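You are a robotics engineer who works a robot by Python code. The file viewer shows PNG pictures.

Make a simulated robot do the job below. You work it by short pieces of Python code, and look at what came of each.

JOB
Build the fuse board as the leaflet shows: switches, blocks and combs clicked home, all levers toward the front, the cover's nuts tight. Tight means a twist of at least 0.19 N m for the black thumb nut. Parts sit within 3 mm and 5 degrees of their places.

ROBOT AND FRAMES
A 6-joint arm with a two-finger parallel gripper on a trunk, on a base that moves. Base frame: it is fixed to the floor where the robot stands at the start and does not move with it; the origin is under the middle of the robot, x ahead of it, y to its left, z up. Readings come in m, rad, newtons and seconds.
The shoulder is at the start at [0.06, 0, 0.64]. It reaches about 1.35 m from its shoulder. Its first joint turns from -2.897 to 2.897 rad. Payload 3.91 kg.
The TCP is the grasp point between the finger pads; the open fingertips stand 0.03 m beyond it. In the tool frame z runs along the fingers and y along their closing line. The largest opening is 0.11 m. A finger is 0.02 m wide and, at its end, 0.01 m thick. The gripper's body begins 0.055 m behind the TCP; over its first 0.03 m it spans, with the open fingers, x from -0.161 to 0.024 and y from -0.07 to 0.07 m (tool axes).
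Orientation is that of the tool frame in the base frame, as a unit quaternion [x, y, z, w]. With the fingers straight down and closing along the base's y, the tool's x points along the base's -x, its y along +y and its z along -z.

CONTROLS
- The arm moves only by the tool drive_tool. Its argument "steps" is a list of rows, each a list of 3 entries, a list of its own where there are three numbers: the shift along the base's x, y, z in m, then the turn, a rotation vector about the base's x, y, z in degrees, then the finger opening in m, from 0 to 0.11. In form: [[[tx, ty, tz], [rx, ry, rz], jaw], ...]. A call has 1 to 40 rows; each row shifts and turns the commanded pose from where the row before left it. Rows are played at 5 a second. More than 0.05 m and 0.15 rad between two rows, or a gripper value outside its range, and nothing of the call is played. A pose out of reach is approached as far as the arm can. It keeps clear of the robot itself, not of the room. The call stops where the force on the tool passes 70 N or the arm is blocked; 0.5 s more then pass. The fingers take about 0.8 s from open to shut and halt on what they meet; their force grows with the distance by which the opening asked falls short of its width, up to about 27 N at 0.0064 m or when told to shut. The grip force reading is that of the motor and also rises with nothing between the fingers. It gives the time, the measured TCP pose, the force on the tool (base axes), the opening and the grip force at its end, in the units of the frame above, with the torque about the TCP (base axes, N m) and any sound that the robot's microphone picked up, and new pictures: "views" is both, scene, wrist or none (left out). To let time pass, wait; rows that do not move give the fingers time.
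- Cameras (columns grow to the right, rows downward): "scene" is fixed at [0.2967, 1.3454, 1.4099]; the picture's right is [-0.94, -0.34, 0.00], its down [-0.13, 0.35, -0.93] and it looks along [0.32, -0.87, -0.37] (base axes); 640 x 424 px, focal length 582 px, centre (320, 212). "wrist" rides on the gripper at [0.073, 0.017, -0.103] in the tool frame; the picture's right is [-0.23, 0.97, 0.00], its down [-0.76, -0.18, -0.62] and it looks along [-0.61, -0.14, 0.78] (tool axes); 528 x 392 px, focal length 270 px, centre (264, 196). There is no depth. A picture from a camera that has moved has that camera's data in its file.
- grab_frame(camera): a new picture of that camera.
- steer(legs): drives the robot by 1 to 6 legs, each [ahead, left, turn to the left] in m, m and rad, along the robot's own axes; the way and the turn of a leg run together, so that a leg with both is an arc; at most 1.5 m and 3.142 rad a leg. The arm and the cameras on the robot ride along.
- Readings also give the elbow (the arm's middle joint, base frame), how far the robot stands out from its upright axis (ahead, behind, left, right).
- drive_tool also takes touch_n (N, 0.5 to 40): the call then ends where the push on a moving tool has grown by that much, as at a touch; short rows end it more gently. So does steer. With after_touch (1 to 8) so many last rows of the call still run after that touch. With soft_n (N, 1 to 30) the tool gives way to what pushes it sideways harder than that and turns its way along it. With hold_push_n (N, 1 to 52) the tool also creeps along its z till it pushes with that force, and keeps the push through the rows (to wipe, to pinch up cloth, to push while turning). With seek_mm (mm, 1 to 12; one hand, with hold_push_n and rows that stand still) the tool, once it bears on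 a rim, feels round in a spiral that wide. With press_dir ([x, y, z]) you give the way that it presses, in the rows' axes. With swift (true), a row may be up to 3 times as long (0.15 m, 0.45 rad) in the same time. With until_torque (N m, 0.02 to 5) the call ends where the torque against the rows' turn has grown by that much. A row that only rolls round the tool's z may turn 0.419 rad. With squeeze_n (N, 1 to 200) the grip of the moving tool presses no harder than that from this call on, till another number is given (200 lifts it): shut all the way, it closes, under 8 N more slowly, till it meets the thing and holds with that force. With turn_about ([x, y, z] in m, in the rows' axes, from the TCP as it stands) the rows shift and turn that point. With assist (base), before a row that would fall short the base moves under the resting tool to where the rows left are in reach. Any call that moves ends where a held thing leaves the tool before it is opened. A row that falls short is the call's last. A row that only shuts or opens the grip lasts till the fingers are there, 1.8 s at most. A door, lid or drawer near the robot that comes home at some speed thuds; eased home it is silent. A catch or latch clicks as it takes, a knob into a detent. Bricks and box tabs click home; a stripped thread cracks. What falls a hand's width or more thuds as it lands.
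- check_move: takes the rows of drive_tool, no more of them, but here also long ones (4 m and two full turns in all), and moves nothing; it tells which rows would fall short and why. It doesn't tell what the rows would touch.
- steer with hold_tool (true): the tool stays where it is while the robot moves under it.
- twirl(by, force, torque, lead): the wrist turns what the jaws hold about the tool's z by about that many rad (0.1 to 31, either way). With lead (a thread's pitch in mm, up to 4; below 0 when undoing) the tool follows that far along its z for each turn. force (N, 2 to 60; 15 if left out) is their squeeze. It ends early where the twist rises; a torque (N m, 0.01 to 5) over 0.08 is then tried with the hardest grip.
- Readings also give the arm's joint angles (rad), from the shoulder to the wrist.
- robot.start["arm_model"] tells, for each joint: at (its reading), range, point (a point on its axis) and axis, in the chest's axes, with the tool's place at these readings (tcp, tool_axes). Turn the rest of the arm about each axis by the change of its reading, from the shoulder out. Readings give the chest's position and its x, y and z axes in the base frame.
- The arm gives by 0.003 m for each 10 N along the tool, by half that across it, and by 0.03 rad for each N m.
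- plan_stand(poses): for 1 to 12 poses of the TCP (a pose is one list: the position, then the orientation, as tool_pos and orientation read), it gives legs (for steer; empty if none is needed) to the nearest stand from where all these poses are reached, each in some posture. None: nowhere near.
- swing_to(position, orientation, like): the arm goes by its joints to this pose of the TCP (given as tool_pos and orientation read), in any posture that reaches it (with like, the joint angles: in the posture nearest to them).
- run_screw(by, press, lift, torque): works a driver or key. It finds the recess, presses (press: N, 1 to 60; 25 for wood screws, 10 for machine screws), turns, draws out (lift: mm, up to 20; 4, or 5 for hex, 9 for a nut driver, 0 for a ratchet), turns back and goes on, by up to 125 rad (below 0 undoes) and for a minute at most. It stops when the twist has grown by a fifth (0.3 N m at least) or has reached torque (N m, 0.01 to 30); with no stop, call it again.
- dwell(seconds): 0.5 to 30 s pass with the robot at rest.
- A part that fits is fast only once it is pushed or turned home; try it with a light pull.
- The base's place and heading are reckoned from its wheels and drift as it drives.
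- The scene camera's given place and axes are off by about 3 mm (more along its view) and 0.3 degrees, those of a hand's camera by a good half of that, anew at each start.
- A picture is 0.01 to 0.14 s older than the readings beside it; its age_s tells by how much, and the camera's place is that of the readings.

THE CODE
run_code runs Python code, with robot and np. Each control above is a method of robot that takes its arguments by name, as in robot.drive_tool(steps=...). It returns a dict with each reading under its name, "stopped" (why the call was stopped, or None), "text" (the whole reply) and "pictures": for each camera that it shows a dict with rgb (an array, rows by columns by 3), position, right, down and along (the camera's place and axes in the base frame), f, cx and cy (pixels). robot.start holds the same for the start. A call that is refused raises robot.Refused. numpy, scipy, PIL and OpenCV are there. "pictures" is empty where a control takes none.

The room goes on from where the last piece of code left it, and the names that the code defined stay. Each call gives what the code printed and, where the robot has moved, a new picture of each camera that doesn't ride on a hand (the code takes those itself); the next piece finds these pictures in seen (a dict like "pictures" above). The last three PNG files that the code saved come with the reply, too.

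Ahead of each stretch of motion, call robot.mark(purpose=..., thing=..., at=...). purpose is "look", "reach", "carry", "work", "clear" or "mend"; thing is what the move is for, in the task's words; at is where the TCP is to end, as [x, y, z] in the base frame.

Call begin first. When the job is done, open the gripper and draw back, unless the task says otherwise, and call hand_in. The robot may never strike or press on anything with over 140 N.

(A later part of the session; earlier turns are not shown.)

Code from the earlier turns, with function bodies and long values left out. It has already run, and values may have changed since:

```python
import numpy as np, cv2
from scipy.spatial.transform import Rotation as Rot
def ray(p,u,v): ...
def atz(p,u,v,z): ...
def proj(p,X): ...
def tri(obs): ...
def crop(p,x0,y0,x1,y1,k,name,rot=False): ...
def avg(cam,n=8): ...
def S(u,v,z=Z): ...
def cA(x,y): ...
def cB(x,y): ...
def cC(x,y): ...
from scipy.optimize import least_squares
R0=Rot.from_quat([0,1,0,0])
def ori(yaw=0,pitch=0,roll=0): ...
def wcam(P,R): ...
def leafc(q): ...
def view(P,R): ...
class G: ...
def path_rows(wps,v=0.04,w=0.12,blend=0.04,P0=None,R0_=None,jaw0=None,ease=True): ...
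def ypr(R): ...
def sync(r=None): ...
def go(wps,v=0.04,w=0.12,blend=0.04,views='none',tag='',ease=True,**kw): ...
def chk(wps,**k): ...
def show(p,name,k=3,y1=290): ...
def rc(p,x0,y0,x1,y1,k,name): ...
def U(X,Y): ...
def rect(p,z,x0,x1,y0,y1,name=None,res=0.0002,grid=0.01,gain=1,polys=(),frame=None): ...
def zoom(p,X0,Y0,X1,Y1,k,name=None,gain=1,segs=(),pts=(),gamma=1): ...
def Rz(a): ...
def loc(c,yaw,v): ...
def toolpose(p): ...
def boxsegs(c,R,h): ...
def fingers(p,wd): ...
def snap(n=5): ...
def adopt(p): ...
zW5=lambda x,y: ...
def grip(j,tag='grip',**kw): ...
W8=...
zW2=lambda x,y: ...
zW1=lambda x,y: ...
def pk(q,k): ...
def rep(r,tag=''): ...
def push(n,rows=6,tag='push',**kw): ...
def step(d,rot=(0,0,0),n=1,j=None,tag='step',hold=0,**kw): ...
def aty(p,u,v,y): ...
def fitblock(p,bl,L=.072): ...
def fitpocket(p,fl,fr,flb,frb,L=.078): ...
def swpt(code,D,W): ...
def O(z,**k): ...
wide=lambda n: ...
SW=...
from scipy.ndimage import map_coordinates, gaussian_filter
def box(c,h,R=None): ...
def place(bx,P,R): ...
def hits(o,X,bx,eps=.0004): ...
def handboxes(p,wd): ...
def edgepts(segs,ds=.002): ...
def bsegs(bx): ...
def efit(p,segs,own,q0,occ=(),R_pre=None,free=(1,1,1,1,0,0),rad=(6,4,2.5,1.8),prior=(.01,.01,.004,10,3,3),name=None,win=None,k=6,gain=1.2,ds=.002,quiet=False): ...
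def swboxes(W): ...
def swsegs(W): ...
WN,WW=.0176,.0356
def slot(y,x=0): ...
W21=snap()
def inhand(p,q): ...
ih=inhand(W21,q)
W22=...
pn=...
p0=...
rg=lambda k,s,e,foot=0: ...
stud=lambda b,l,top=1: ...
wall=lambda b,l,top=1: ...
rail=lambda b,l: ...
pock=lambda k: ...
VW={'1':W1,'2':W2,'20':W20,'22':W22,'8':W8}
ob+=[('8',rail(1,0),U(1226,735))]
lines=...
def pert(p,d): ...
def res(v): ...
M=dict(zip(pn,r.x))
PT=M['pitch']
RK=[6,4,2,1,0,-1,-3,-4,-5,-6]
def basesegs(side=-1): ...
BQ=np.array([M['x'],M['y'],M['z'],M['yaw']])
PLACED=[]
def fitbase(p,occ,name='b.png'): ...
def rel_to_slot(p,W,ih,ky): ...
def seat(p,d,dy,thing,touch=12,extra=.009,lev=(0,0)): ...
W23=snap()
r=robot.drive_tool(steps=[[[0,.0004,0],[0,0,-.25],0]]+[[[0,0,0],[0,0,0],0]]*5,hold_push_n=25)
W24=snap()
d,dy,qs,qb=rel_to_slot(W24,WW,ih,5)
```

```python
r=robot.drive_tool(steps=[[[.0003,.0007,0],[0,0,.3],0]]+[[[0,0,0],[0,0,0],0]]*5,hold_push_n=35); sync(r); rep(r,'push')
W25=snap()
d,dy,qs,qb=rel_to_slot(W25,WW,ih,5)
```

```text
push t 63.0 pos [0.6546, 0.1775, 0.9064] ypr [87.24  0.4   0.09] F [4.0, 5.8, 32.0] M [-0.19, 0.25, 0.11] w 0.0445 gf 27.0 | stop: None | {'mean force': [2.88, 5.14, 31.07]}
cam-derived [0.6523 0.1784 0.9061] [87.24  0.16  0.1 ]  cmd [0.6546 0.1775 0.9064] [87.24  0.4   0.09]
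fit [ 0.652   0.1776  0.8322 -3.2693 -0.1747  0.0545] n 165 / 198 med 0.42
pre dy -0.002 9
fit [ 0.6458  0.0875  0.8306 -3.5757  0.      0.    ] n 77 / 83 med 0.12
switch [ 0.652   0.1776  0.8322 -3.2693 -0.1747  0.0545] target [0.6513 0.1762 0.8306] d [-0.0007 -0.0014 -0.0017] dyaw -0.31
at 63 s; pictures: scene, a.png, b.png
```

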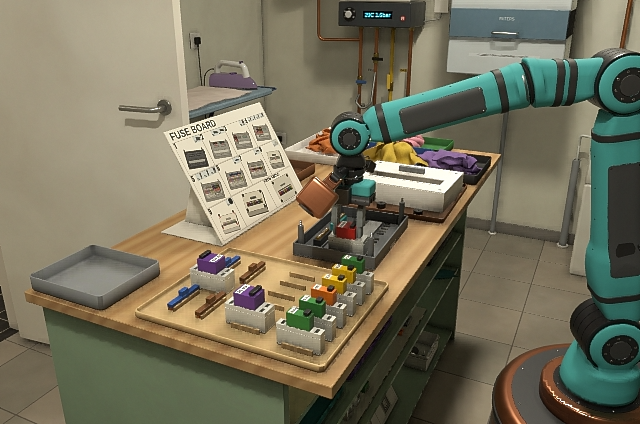

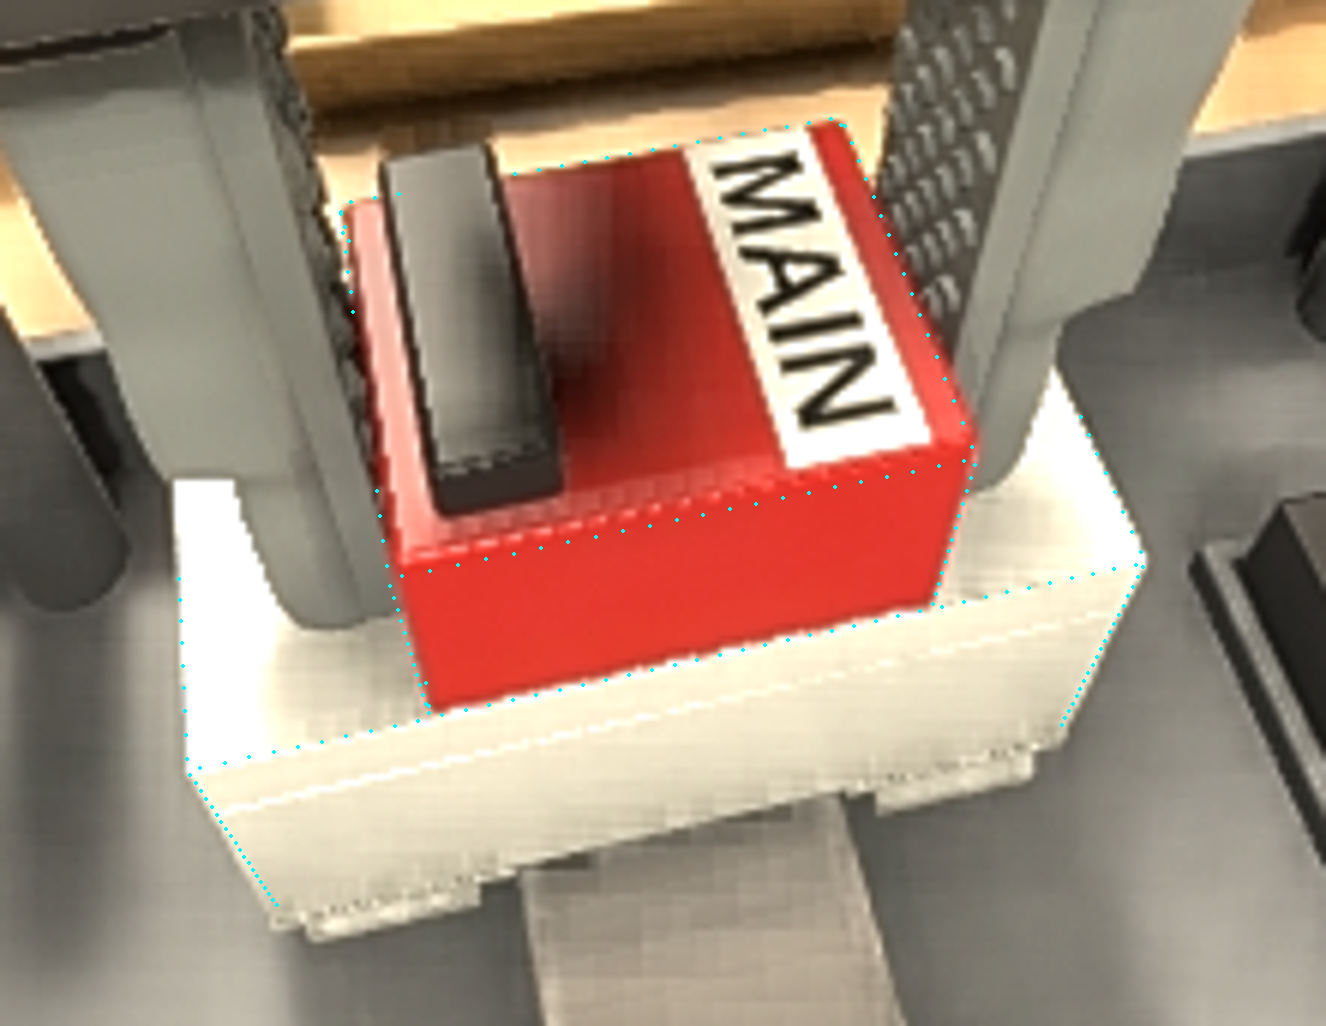

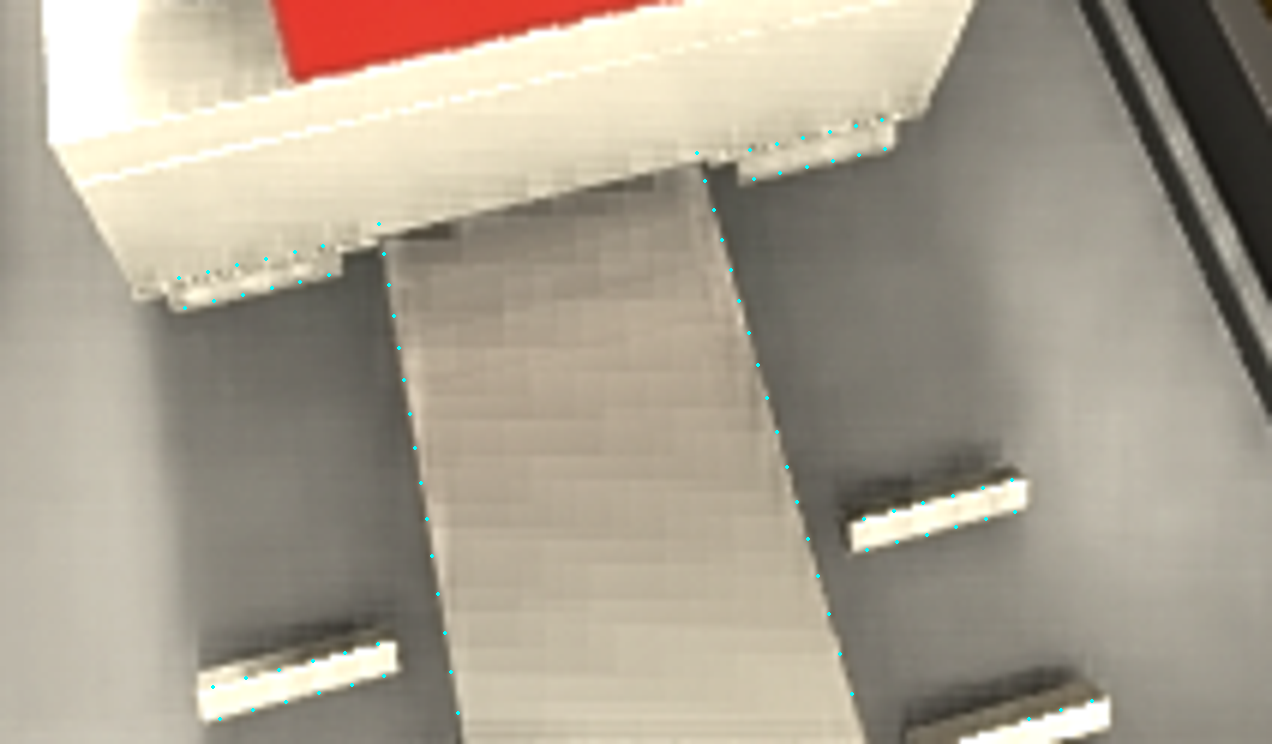

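```python
def fit6(p,W,ih,name=None):
    Rh=p['R']*R0.inv(); P=p['P']+Rh.apply(ih[0]); e=(Rh*ih[1]).as_euler('ZYX',degrees=True)
    q=efit(p,swsegs(W),swboxes(W),[*P,*e],occ=handboxes(p,.045),free=(1,1,1,1,1,1),rad=(4,3,2,1.5),prior=(.004,.004,.003,3,3,5),name=name)
    h=inhand(p,q); print('  in hand',h[0],h[1].as_euler('ZYX',degrees=True)); return q
for p in (W21,W22,W23,W24): fit6(p,WW,ih)
q=fit6(W25,WW,ih,'a.png')
zoom(W8,780,560,1260,830,10,'b.png',gain=1.2)
S2=avg('scene',10); crop(S2,225,280,345,365,12,'c.png')
```

```text
fit [  0.7729   0.3317   0.8271 -92.858   -0.4545  -0.1465] n 197 / 205 med 0.32
  in hand [-0.0007 -0.0005 -0.0754] [-89.7911  -0.7279  -0.2548]
fit [ 0.6513  0.1777  0.8517 -4.1357 -0.0635 -0.0795] n 192 / 205 med 0.28
  in hand [-0.0007 -0.0001 -0.0754] [-90.322   -0.1845  -0.1947]
fit [ 0.6502  0.1759  0.8337 -3.0532  0.0449 -0.0686] n 197 / 205 med 0.26
  in hand [-0.0006 -0.0001 -0.0754] [-90.2854  -0.2187  -0.1444]
fit [ 0.6516  0.177   0.8322 -3.1455  0.4073 -1.113 ] n 196 / 206 med 0.23
  in hand [-0.0013  0.0002 -0.0753] [-90.1671   0.1473  -0.8729]
fit [ 0.6515  0.1759  0.8318 -2.8136  0.4838 -2.2356] n 195 / 206 med 0.28
  in hand [-0.0028  0.0006 -0.0743] [-90.0571   0.3847  -2.3968]
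at 63 s; pictures: a.png, b.png, c.png
```

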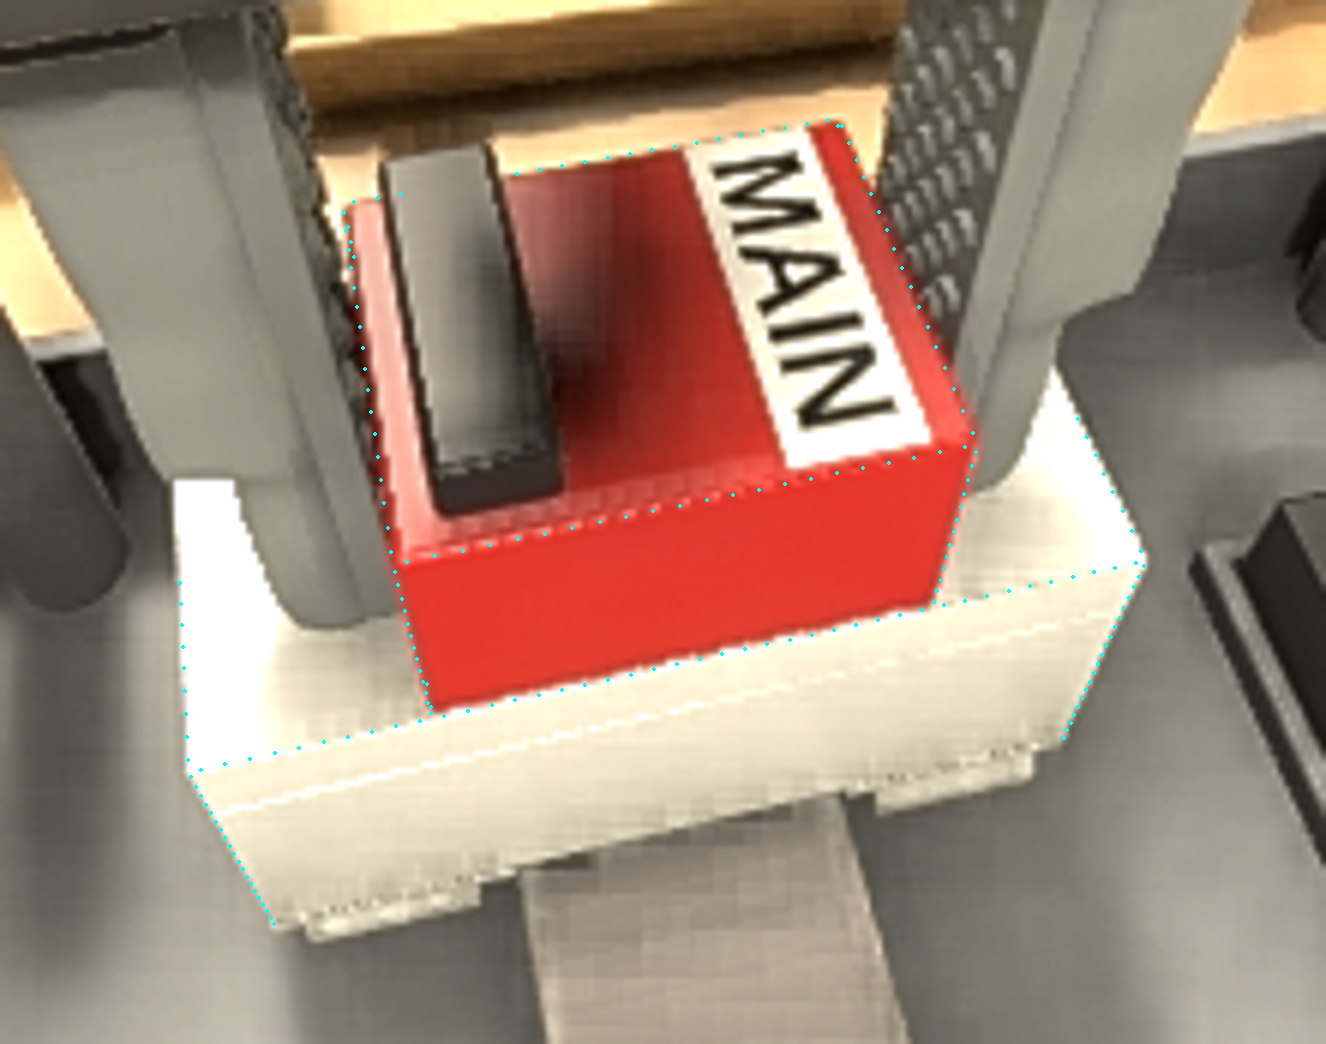

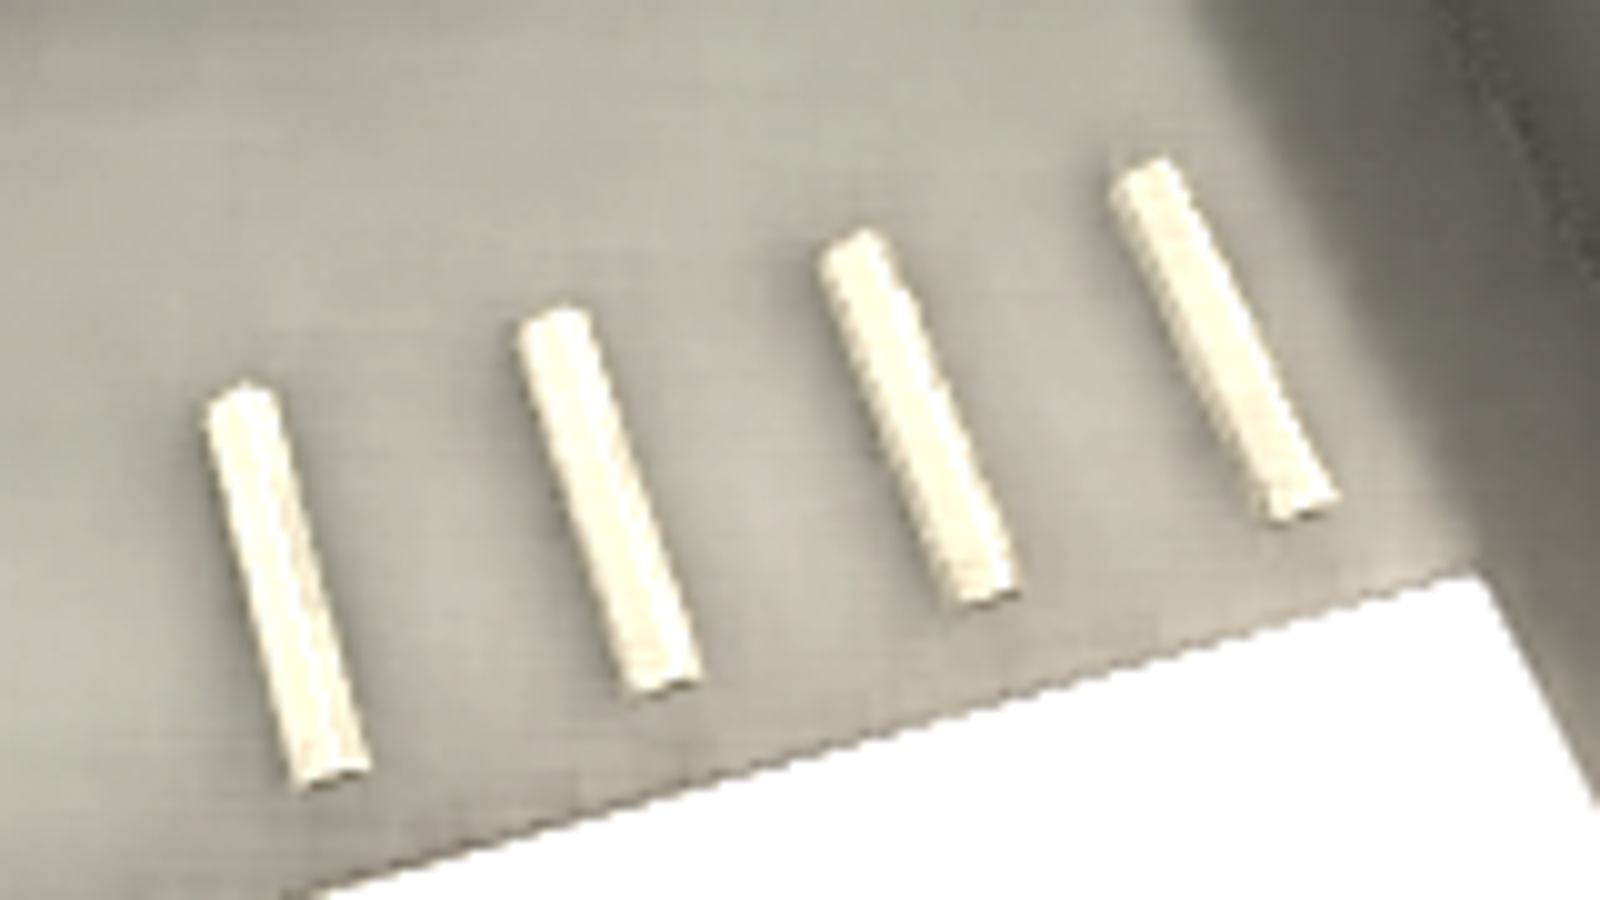

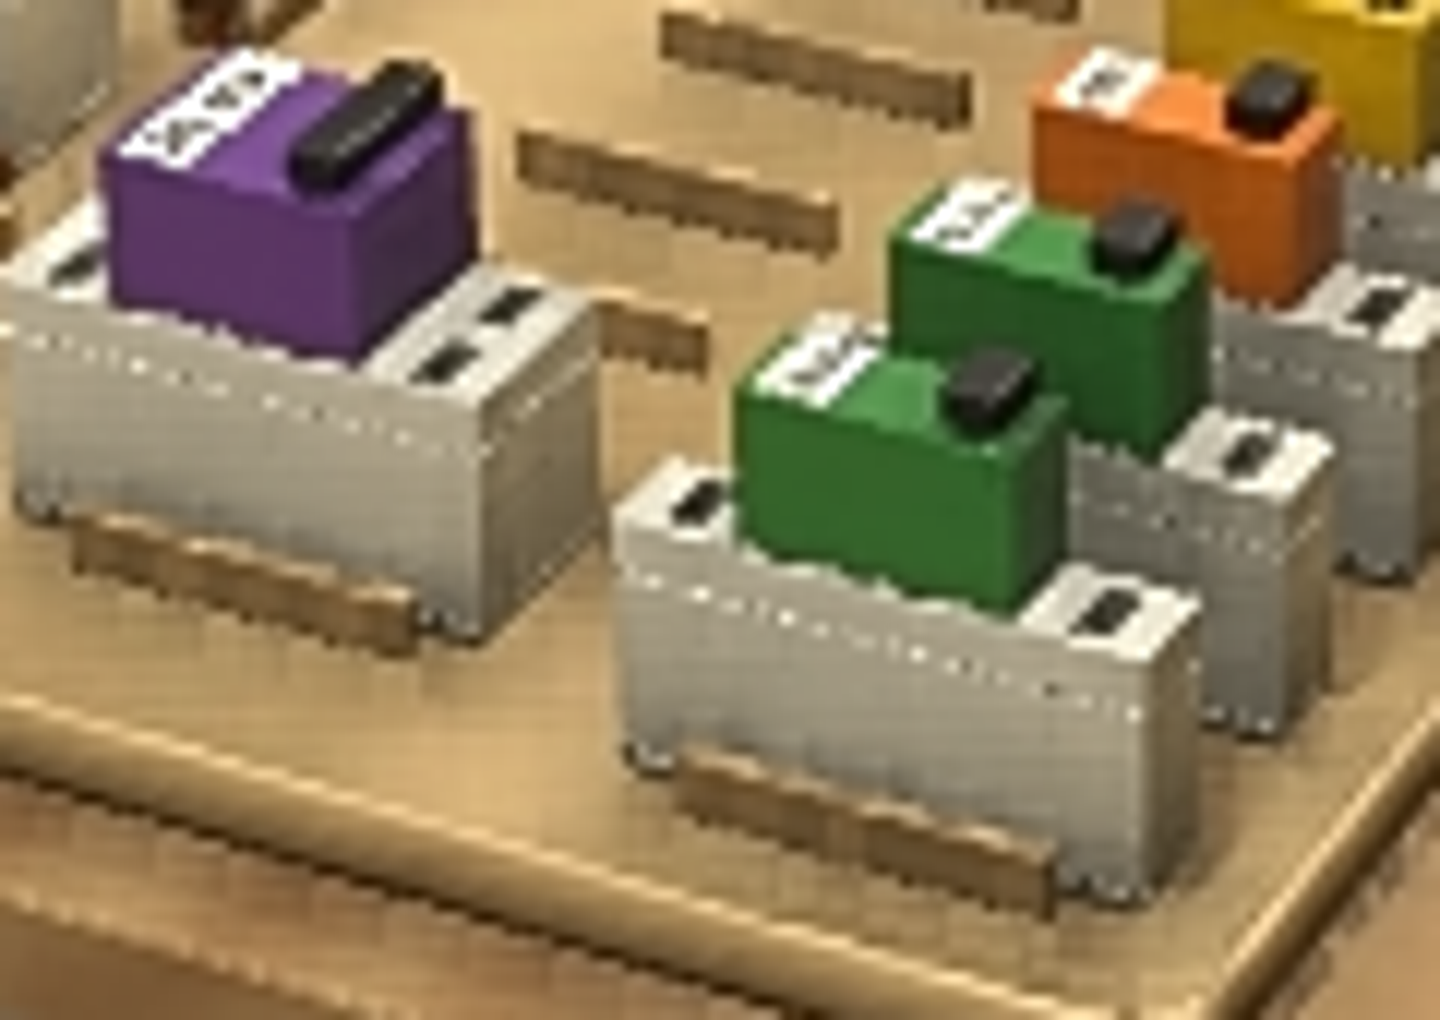

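```python
ob_=list(ob); lines_=list(lines)
def res2(v):
    m=dict(zip(pn,v)); dv=v[len(pn):].reshape(-1,6); cs={k:pert(p,dv[i]) for i,(k,p) in enumerate(VW.items())}
    Wd=lambda f:loc([m['x'],m['y'],m['z']],m['yaw'],f(m))
    o=[(proj(cs[k],Wd(f))-uv)/.35 for k,f,uv in ob_]
    for k,f,g,uv in lines_:
        a,b=proj(cs[k],Wd(f)),proj(cs[k],(Wd(f)+Wd(g))/2); t=(b-a)/np.linalg.norm(b-a); o.append([(t[0]*(uv[1]-a[1])-t[1]*(uv[0]-a[0]))/.25])
    o.append((dv/np.array([.001]*3+[.002]*3)).ravel()); o.append([(m[k]-v_)/.00002 for k,v_ in FIX.items()]); return np.concatenate(o)
for FIX in ({},{'pitch':.018},{'pitch':.018,'ph':.006}):
    r=least_squares(res2,np.r_[[p0[k] for k in pn],np.zeros(6*len(VW))],loss='soft_l1',x_scale='jac')
    M2=dict(zip(pn,r.x)); print(FIX,'cost',round(r.cost,1),{k:float(round(v,4)) for k,v in M2.items()}); print(r.x[len(pn):].reshape(-1,6)[:,:3].round(4).tolist())
robot.mark(purpose='mend',thing='red MAIN switch, off the ridge',at=[.6545,.178,.910])
r=step([0,0,.0175],n=3,tag='lift')
W26=snap(); q=fit6(W26,WW,ih,'a.png')
```

```text
{} cost 57.7 {'x': 0.647, 'y': 0.0896, 'z': 0.8307, 'yaw': -3.5131, 'rw': 0.0171, 'rl': 0.1123, 'hr': 0.0049, 'r0': 0.0217, 'r1': 0.0398, 'gw': 0.0023, 'gh': 0.0027, 'pitch': 0.0178, 'sf': -0.0648, 'sb': 0.1047, 'sy': 0.1202, 'sz': 0.0762, 'pz': 0.0634, 'wf': -0.0788, 'wb': 0.119, 'wy': 0.1335, 'wz': 0.0243, 'bz': -0.0058, 'px': 0.08, 'py': 0.0518, 'pw': 0.0121, 'pl': 0.038, 'ph': 0.0026}
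[[-0.0008, -0.0005, 0.0004], [-0.0004, 0.0003, -0.0004], [0.0003, -0.0001, 0.0004], [0.0014, 0.002, -0.0001], [-0.0001, -0.0007, -0.0003]]
{'pitch': 0.018} cost 61.5 {'x': 0.6472, 'y': 0.0883, 'z': 0.8286, 'yaw': -3.5242, 'rw': 0.0173, 'rl': 0.1132, 'hr': 0.0054, 'r0': 0.022, 'r1': 0.0401, 'gw': 0.0023, 'gh': 0.0026, 'pitch': 0.018, 'sf': -0.0654, 'sb': 0.1054, 'sy': 0.1211, 'sz': 0.0773, 'pz': 0.0644, 'wf': -0.0794, 'wb': 0.1197, 'wy': 0.1345, 'wz': 0.0251, 'bz': -0.0052, 'px': 0.0805, 'py': 0.0522, 'pw': 0.0121, 'pl': 0.0383, 'ph': 0.0031}
[[-0.0015, 0.0005, 0.0006], [-0.0009, -0.0005, 0.0003], [0.0008, 0.0002, 0.0002], [0.0014, 0.0009, -0.0003], [0.0, -0.0023, -0.0008]]
{'pitch': 0.018, 'ph': 0.006} cost 66.7 {'x': 0.6473, 'y': 0.0887, 'z': 0.8264, 'yaw': -3.5492, 'rw': 0.0172, 'rl': 0.1131, 'hr': 0.0077, 'r0': 0.022, 'r1': 0.0402, 'gw': 0.0021, 'gh': 0.0045, 'pitch': 0.018, 'sf': -0.0653, 'sb': 0.1048, 'sy': 0.1207, 'sz': 0.0798, 'pz': 0.0669, 'wf': -0.0795, 'wb': 0.119, 'wy': 0.1342, 'wz': 0.0278, 'bz': -0.0024, 'px': 0.0801, 'py': 0.052, 'pw': 0.0121, 'pl': 0.0382, 'ph': 0.006}
[[-0.001, 0.0002, 0.0005], [-0.0007, -0.0002, 0.0003], [0.0005, 0.0001, 0.0003], [0.0016, 0.0012, -0.0005], [-0.0, -0.0018, -0.0006]]
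lift t 64.1 pos [0.654, 0.1765, 0.9099] ypr [87.24  0.24  0.09] F [-0.6, 0.1, -1.9] M [-0.01, 0.01, 0.01] w 0.0445 gf 27.2 | stop: None | {}
cam-derived [0.6516 0.1771 0.9093] [87.26  0.09  0.17]  cmd [0.654  0.1765 0.9099] [87.24  0.24  0.09]
fit [ 0.6507  0.1744  0.8351 -2.674   0.4351 -2.3097] n 188 / 206 med 0.26
  in hand [-0.0029  0.0005 -0.0742] [-89.9311   0.2695  -2.401 ]
at 64 s; pictures: scene, a.png
```

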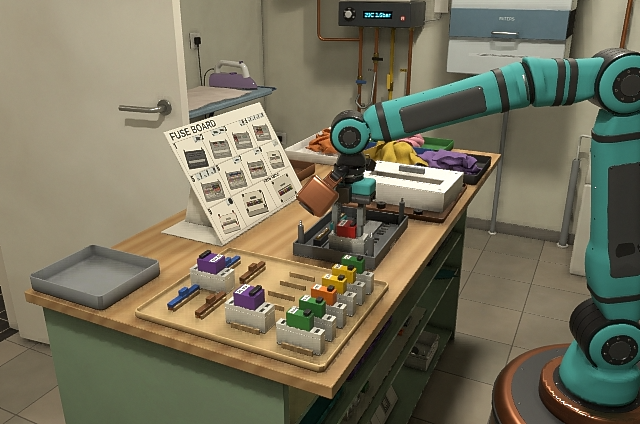

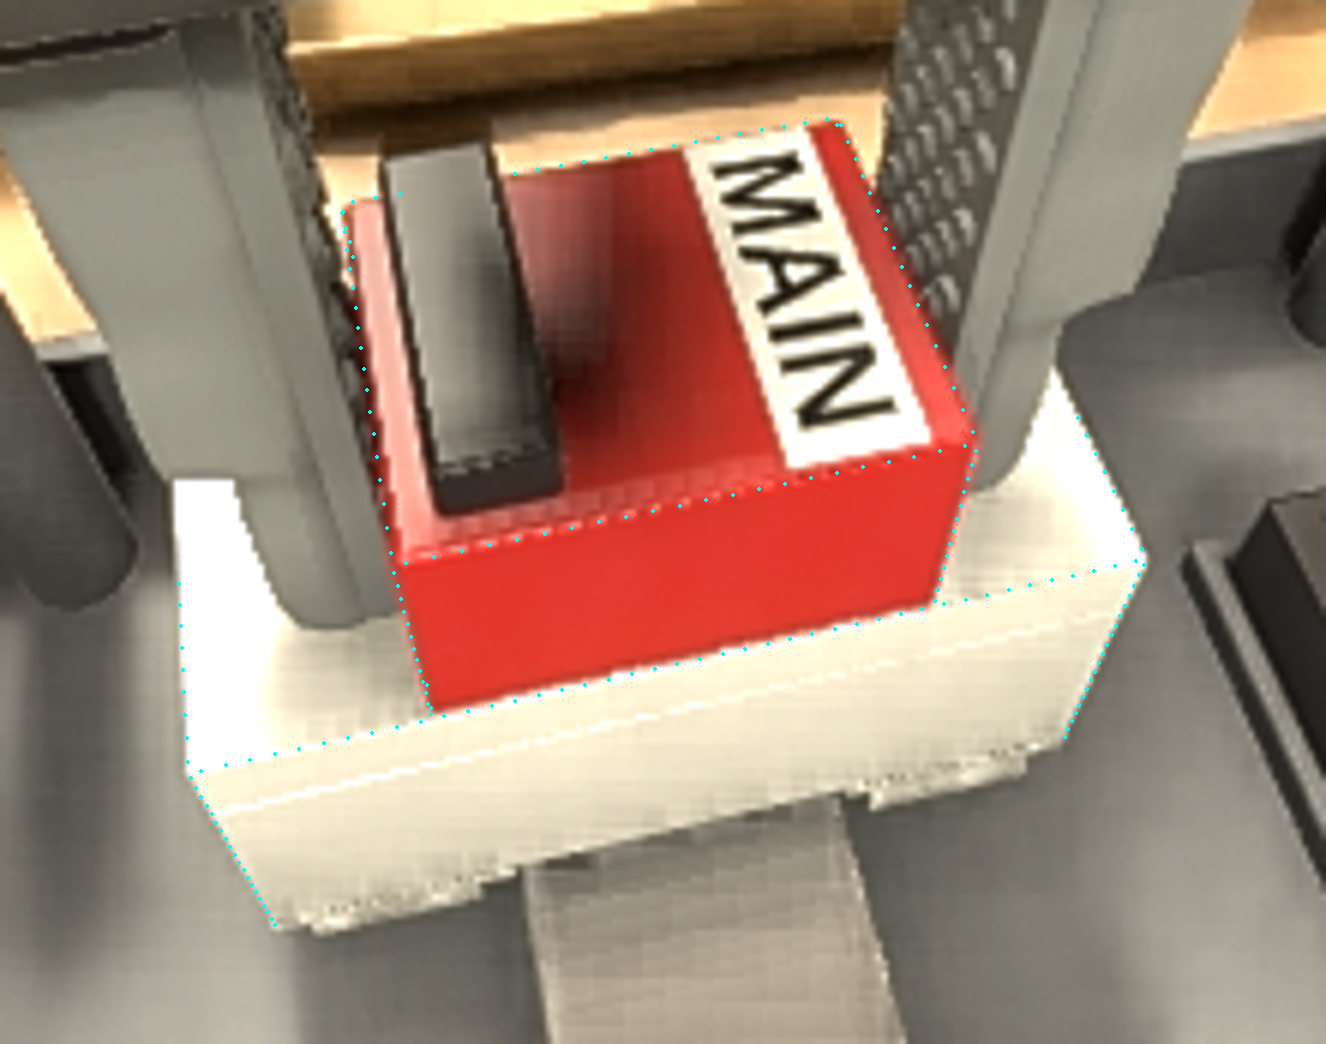

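```python
M=M2; PT=M['pitch']; BQ=np.array([M['x'],M['y'],M['z'],M['yaw']]); BC=BQ[:2].copy(); YB=M['yaw']
def rel6(p,W,ih,ky):
    qs=fit6(p,W,ih,'a.png'); own=place(swboxes(W),qs[:3],Rot.from_euler('ZYX',qs[3:],degrees=True))
    qb=fitbase(p,handboxes(p,.045)+own+PLACED)
    tgt=loc(qb[:3],qb[3],[0,ky*PT,0]); d=tgt-qs[:3]; print('target',tgt,'d',d,'dyaw',round(qb[3]-qs[3],2)); return d,qs,qb
d,qs,qb=rel6(W23,WW,ih,5)
d,qs,qb=rel6(W26,WW,ih,5)
Rfix=Rz(qb[3])*Rot.from_euler('ZYX',qs[3:],degrees=True).inv()
p=W26; P=qs[:3]+np.r_[d[0],d[1]+.0003,0]+Rfix.apply(p['P']-qs[:3]); R=Rfix*p['R']; print(P,ypr(R))
adopt(p)
robot.mark(purpose='work',thing='red MAIN switch onto the rail',at=[P[0],P[1],.903])
r=go([(P+[0,0,.0005],R,None),(P+[0,0,-.012],None,None)],v=.003,w=.02,blend=.001,touch_n=12)
W27=snap(); ih=inhand(W26,qs); d,qs,qb=rel6(W27,WW,ih,5)
```

```text
fit [ 0.6502  0.1759  0.8337 -3.0532  0.0449 -0.0686] n 197 / 205 med 0.26
  in hand [-0.0006 -0.0001 -0.0754] [-90.2854  -0.2187  -0.1444]
pre dy -0.001 11
fit [ 0.6444  0.0876  0.8285 -3.5479  0.      0.    ] n 77 / 77 med 0.1
target [0.65   0.1774 0.8285] d [-0.0002  0.0014 -0.0052] dyaw -0.49
fit [ 0.6507  0.1744  0.8351 -2.674   0.4351 -2.3097] n 188 / 206 med 0.26
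  in hand [-0.0029  0.0005 -0.0742] [-89.9311   0.2695  -2.401 ]
pre dy -0.0015 10
fit [ 0.6453  0.0873  0.8278 -3.5605  0.      0.    ] n 73 / 73 med 0.1
target [0.6509 0.1771 0.8278] d [ 0.0002  0.0026 -0.0074] dyaw -0.89
[0.6511 0.1771 0.9093] [86.3706  2.4013 -0.2666]
 t 66.2 pos [0.6539, 0.1781, 0.905] ypr [86.2   2.45 -0.57] F [-1.0, -0.5, -2.3] M [0.0, -0.07, 0.0] w 0.0445 gf 27.3 | stop: stopped in row 8: the force on the tool changed by as much as was asked; the commanded pose now lies on the row's line, as far along as the tool got | {'heard': 'snap', 'stopped in row 8': "the force on the tool changed by as much as was asked; the commanded pose now lies on the row's line, as far along as the tool got"}
cam-derived [0.6517 0.1782 0.9047] [86.17  2.37 -0.42]  cmd [0.6539 0.1781 0.905 ] [86.2   2.45 -0.57]
fit [ 0.6516  0.1783  0.8304 -4.0002  0.1069 -0.5343] n 198 / 206 med 0.25
  in hand [-0.003   0.0006 -0.0743] [-90.1784   0.5174  -2.9086]
pre dy -0.001 6
fit [ 0.6458  0.0878  0.8271 -3.5539  0.      0.    ] n 75 / 76 med 0.09
target [0.6514 0.1776 0.8271] d [-0.0002 -0.0007 -0.0032] dyaw 0.45
at 66 s; pictures: scene, a.png, b.png
```

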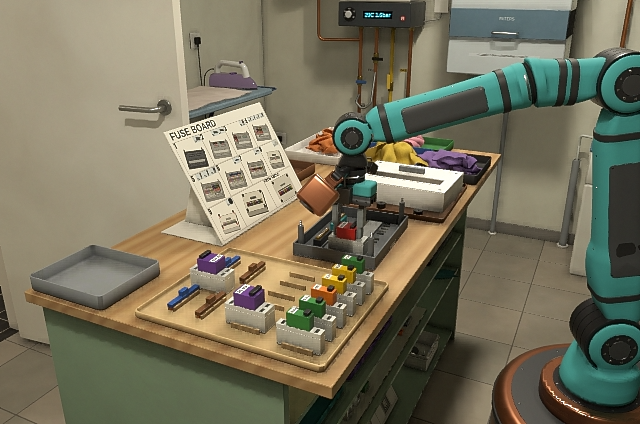

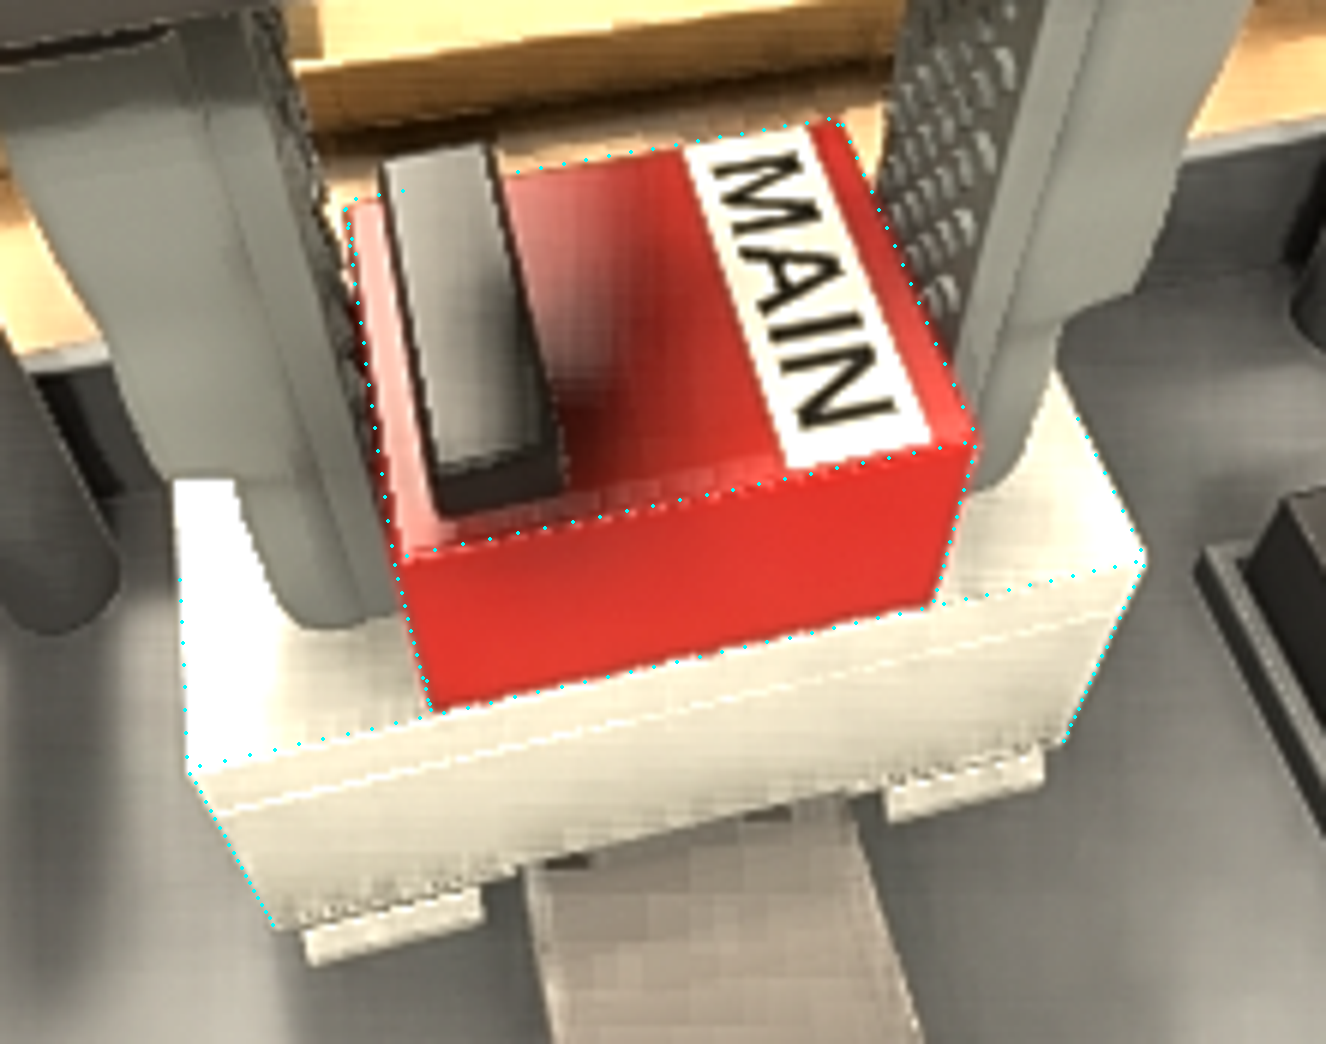

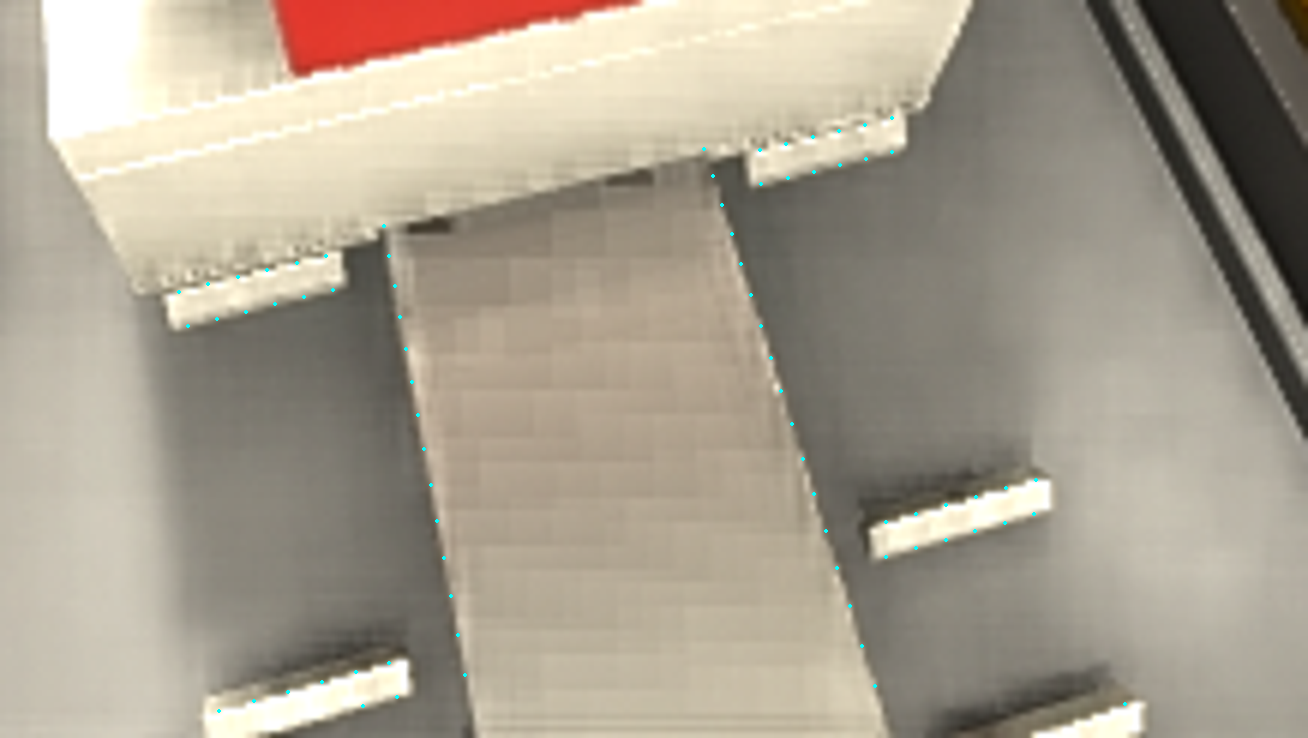

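```python
r=step([0,0,.002],n=1,hold=2,tag='pull')
W28=snap(); d,qs,qb=rel6(W28,WW,ih,5)
```

```text
pull t 66.8 pos [0.6539, 0.1781, 0.905] ypr [86.2   2.45 -0.57] F [-3.7, 1.9, -7.1] M [0.02, -0.08, -0.03] w 0.0445 gf 27.2 | stop: None | {'mean force': [-1.7, 1.33, -6.89]}
cam-derived [0.6517 0.1782 0.9047] [86.17  2.37 -0.41]  cmd [0.6539 0.1781 0.905 ] [86.2   2.45 -0.57]
fit [ 0.6516  0.1782  0.8303 -4.0455  0.1639 -0.5902] n 199 / 207 med 0.26
  in hand [-0.0031  0.0006 -0.0744] [-90.2189   0.5605  -2.9595]
pre dy -0.001 6
fit [ 0.6458  0.0878  0.8271 -3.5384  0.      0.    ] n 76 / 76 med 0.1
target [0.6514 0.1776 0.8271] d [-0.0002 -0.0007 -0.0031] dyaw 0.51
at 67 s; pictures: scene, a.png, b.png
```

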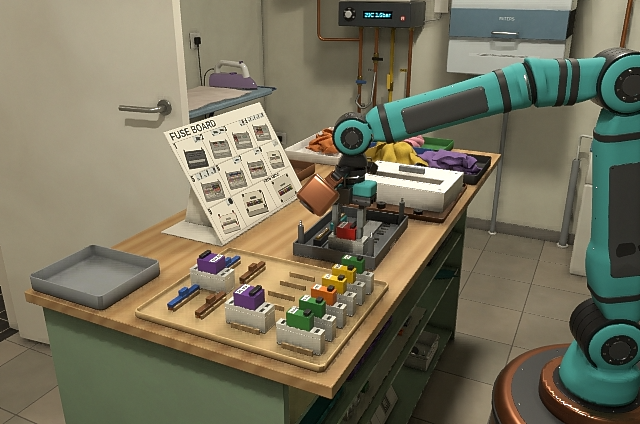

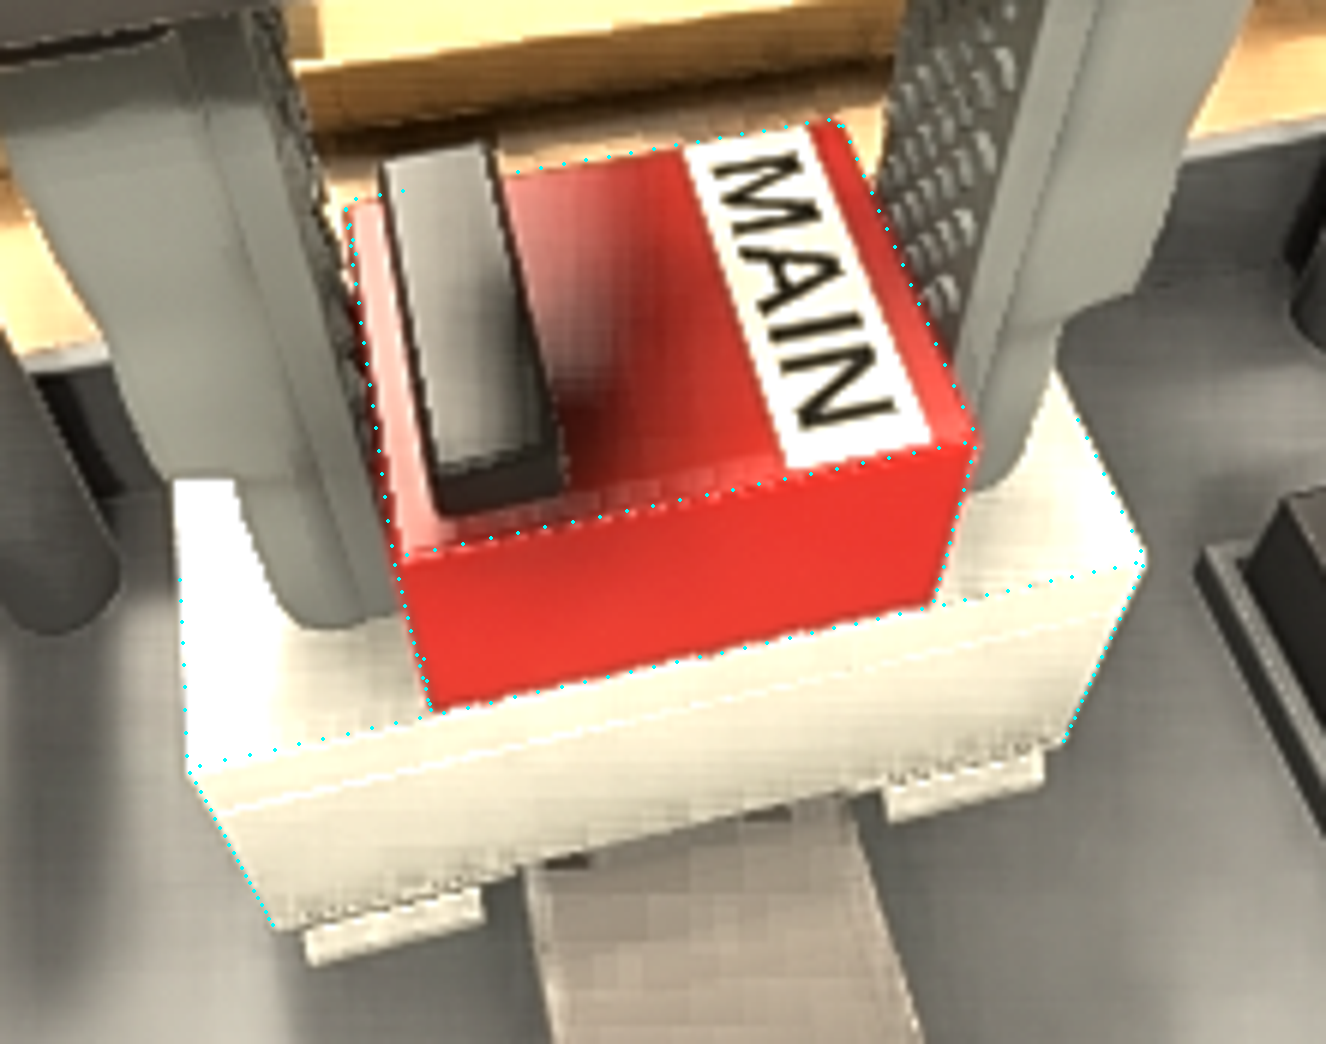

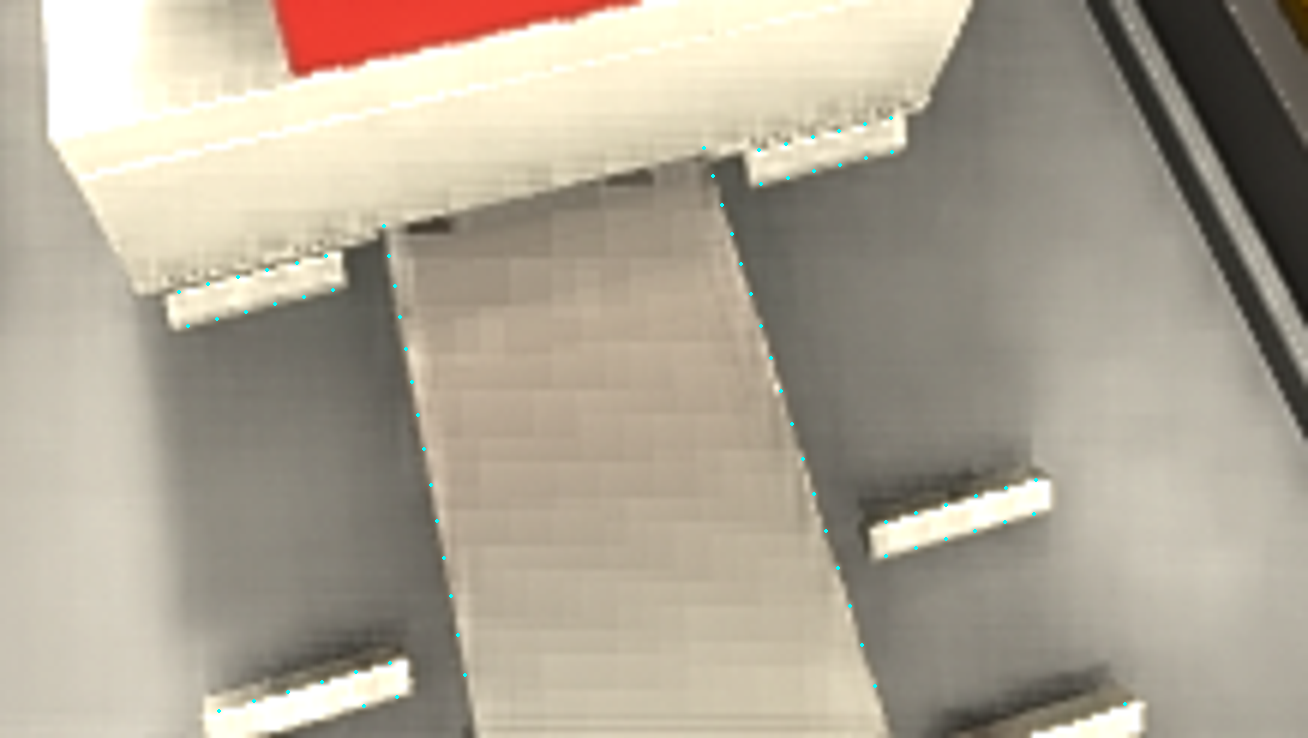

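```python
def path_rows(wps,v=0.04,w=0.12,blend=0.04,P0=None,R0_=None,jaw0=None,ease=True):
    P=[np.array(G.P if P0 is None else P0,float)];Rs=[G.R if R0_ is None else R0_];J=[G.jaw if jaw0 is None else jaw0];V=[]
    for wp in wps:
        p,r,j=wp[:3]; V.append(wp[3] if len(wp)>3 else v)
        P.append(P[-1] if p is None else np.array(p,float));Rs.append(Rs[-1] if r is None else r);J.append(J[-1] if j is None else j)
    Dd=[np.linalg.norm(P[i+1]-P[i]) for i in range(len(P)-1)]
    L=[max(Dd[i]/V[i],(Rs[i+1]*Rs[i].inv()).magnitude()/w,1e-6) for i in range(len(P)-1)]
    T=np.r_[0,np.cumsum(L)]
    def lin(t):
        i=min(max(np.searchsorted(T,t,'right')-1,0),len(L)-1);a=(t-T[i])/L[i]
        return P[i]+a*(P[i+1]-P[i]),Rot.from_rotvec(a*(Rs[i+1]*Rs[i].inv()).as_rotvec())*Rs[i],J[i]+a*(J[i+1]-J[i])
    def at(t):
        p,r,j=lin(t)
        for i in range(1,len(P)-1):
            b=min(blend/v,L[i-1]/2,L[i]/2)
            if abs(t-T[i])<b:
                a=(t-T[i]+b)/(2*b);p=(1-a)**2*lin(T[i]-b)[0]+2*a*(1-a)*P[i]+a*a*lin(T[i]+b)[0]
        return p,r,j
    tot=T[-1]; n=max(int(np.ceil(tot+(1.3 if ease else 0)-1e-6)),1); wts=np.ones(n)
    if ease and n>=3: wts[0]=.55; wts[-1]=.35; wts[-2]=.8
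    ts=np.cumsum(wts)/wts.sum()*tot; rows=[];pp,rr=P[0],Rs[0]
    for t in ts:
        p,r,j=at(min(t,tot)); rows.append([(p-pp).tolist(),np.degrees((r*rr.inv()).as_rotvec()).tolist(),float(np.clip(j,0,.11))]);pp,rr=p,r
    return rows,P[-1],Rs[-1],J[-1]
def snap(n=5):
    p=avg('wrist',n); P,R=toolpose(p); p['position']=np.array(p['position'])+R.apply([0,-.0011,0]); p['P'],p['R']=toolpose(p)
    print('cam-derived',p['P'],ypr(p['R']).round(2),' cmd',G.P,ypr(G.R).round(2)); return p
BQ[:2]=[.6473,.0879]; BC=BQ[:2].copy()
def addplaced(W,ky): PLACED.extend(place(swboxes(W),np.r_[slot(ky*PT),BQ[2]+.0035],Rz(YB)))
addplaced(WW,5)
LAB={'pn':'purple 30 mA switch','pf':'second purple 30 mA switch','y1':'yellow B10 switch','y2':'yellow B10 switch','g1':'green B16 switch','g2':'green B16 switch','g3':'green B16 switch','or':'orange B20 switch'}
TRAY=set(LAB); OFF=np.array([-.002,.0005])
def trayocc(n): return [b for m in TRAY if m!=n for b in place(swboxes(WW if wide(m) else WN),np.r_[SW[m][:2]+OFF,.827],Rz(SW[m][2]))]
def wrap(a): return (a+180)%360-180
def release(thing,j=.058):
    sync(); robot.mark(purpose='clear',thing=thing,at=[G.P[0],G.P[1],.96]); P,R=G.P.copy(),G.R
    r=grip(j,'open'); sync(r)
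def reach(n,via=None):
    W=WW if wide(n) else WN; x,y,a=SW[n]; c=np.array([x,y])+OFF; yaw=wrap(a+90); off=0 if wide(n) else -.003
    t=c+Rz(a).apply([0,off,0])[:2]
    robot.mark(purpose='reach',thing=LAB[n],at=[t[0],t[1],.903])
    wps=[([G.P[0],G.P[1],.965],None,None)]+(via or [])+[([t[0],t[1],.968],ori(yaw),.062),([t[0],t[1],.942],None,None,.025)]
    r=go(wps,blend=.03,w=.14); p=snap(); show(p,'c.png')
    q=efit(p,swsegs(W),swboxes(W),[*c,.827,a],occ=handboxes(p,.062)+trayocc(n),prior=(.01,.01,.0015,10,3,3),rad=(8,6,4,2.5,1.8),name='b.png')
    return p,q
release('red MAIN switch')
p,q=reach('pn')
```

```text
open t 68.5 pos [0.6544, 0.1777, 0.9036] ypr [86.2   2.28 -0.41] F [-0.6, -0.1, 0.4] M [0.0, 0.0, -0.01] w 0.0588 gf 0.1 | stop: None | {'mean force': [0.09, 0.01, -0.63]}
 t 71.6 pos [0.7344, 0.5221, 0.9426] ypr [84.16  0.15  0.17] F [0.2, -0.5, 0.0] M [0.0, -0.02, 0.0] w 0.0615 gf 0.0 | stop: None | {}
cam-derived [0.7322 0.5232 0.9437] [84.04  0.08  0.21]  cmd [0.7359 0.522  0.942 ] [84.16 -0.    0.  ]
fit [ 0.7316  0.5209  0.8261 -6.1249  0.      0.    ] n 225 / 236 med 0.15
at 72 s; pictures: scene, c.png, b.png
```

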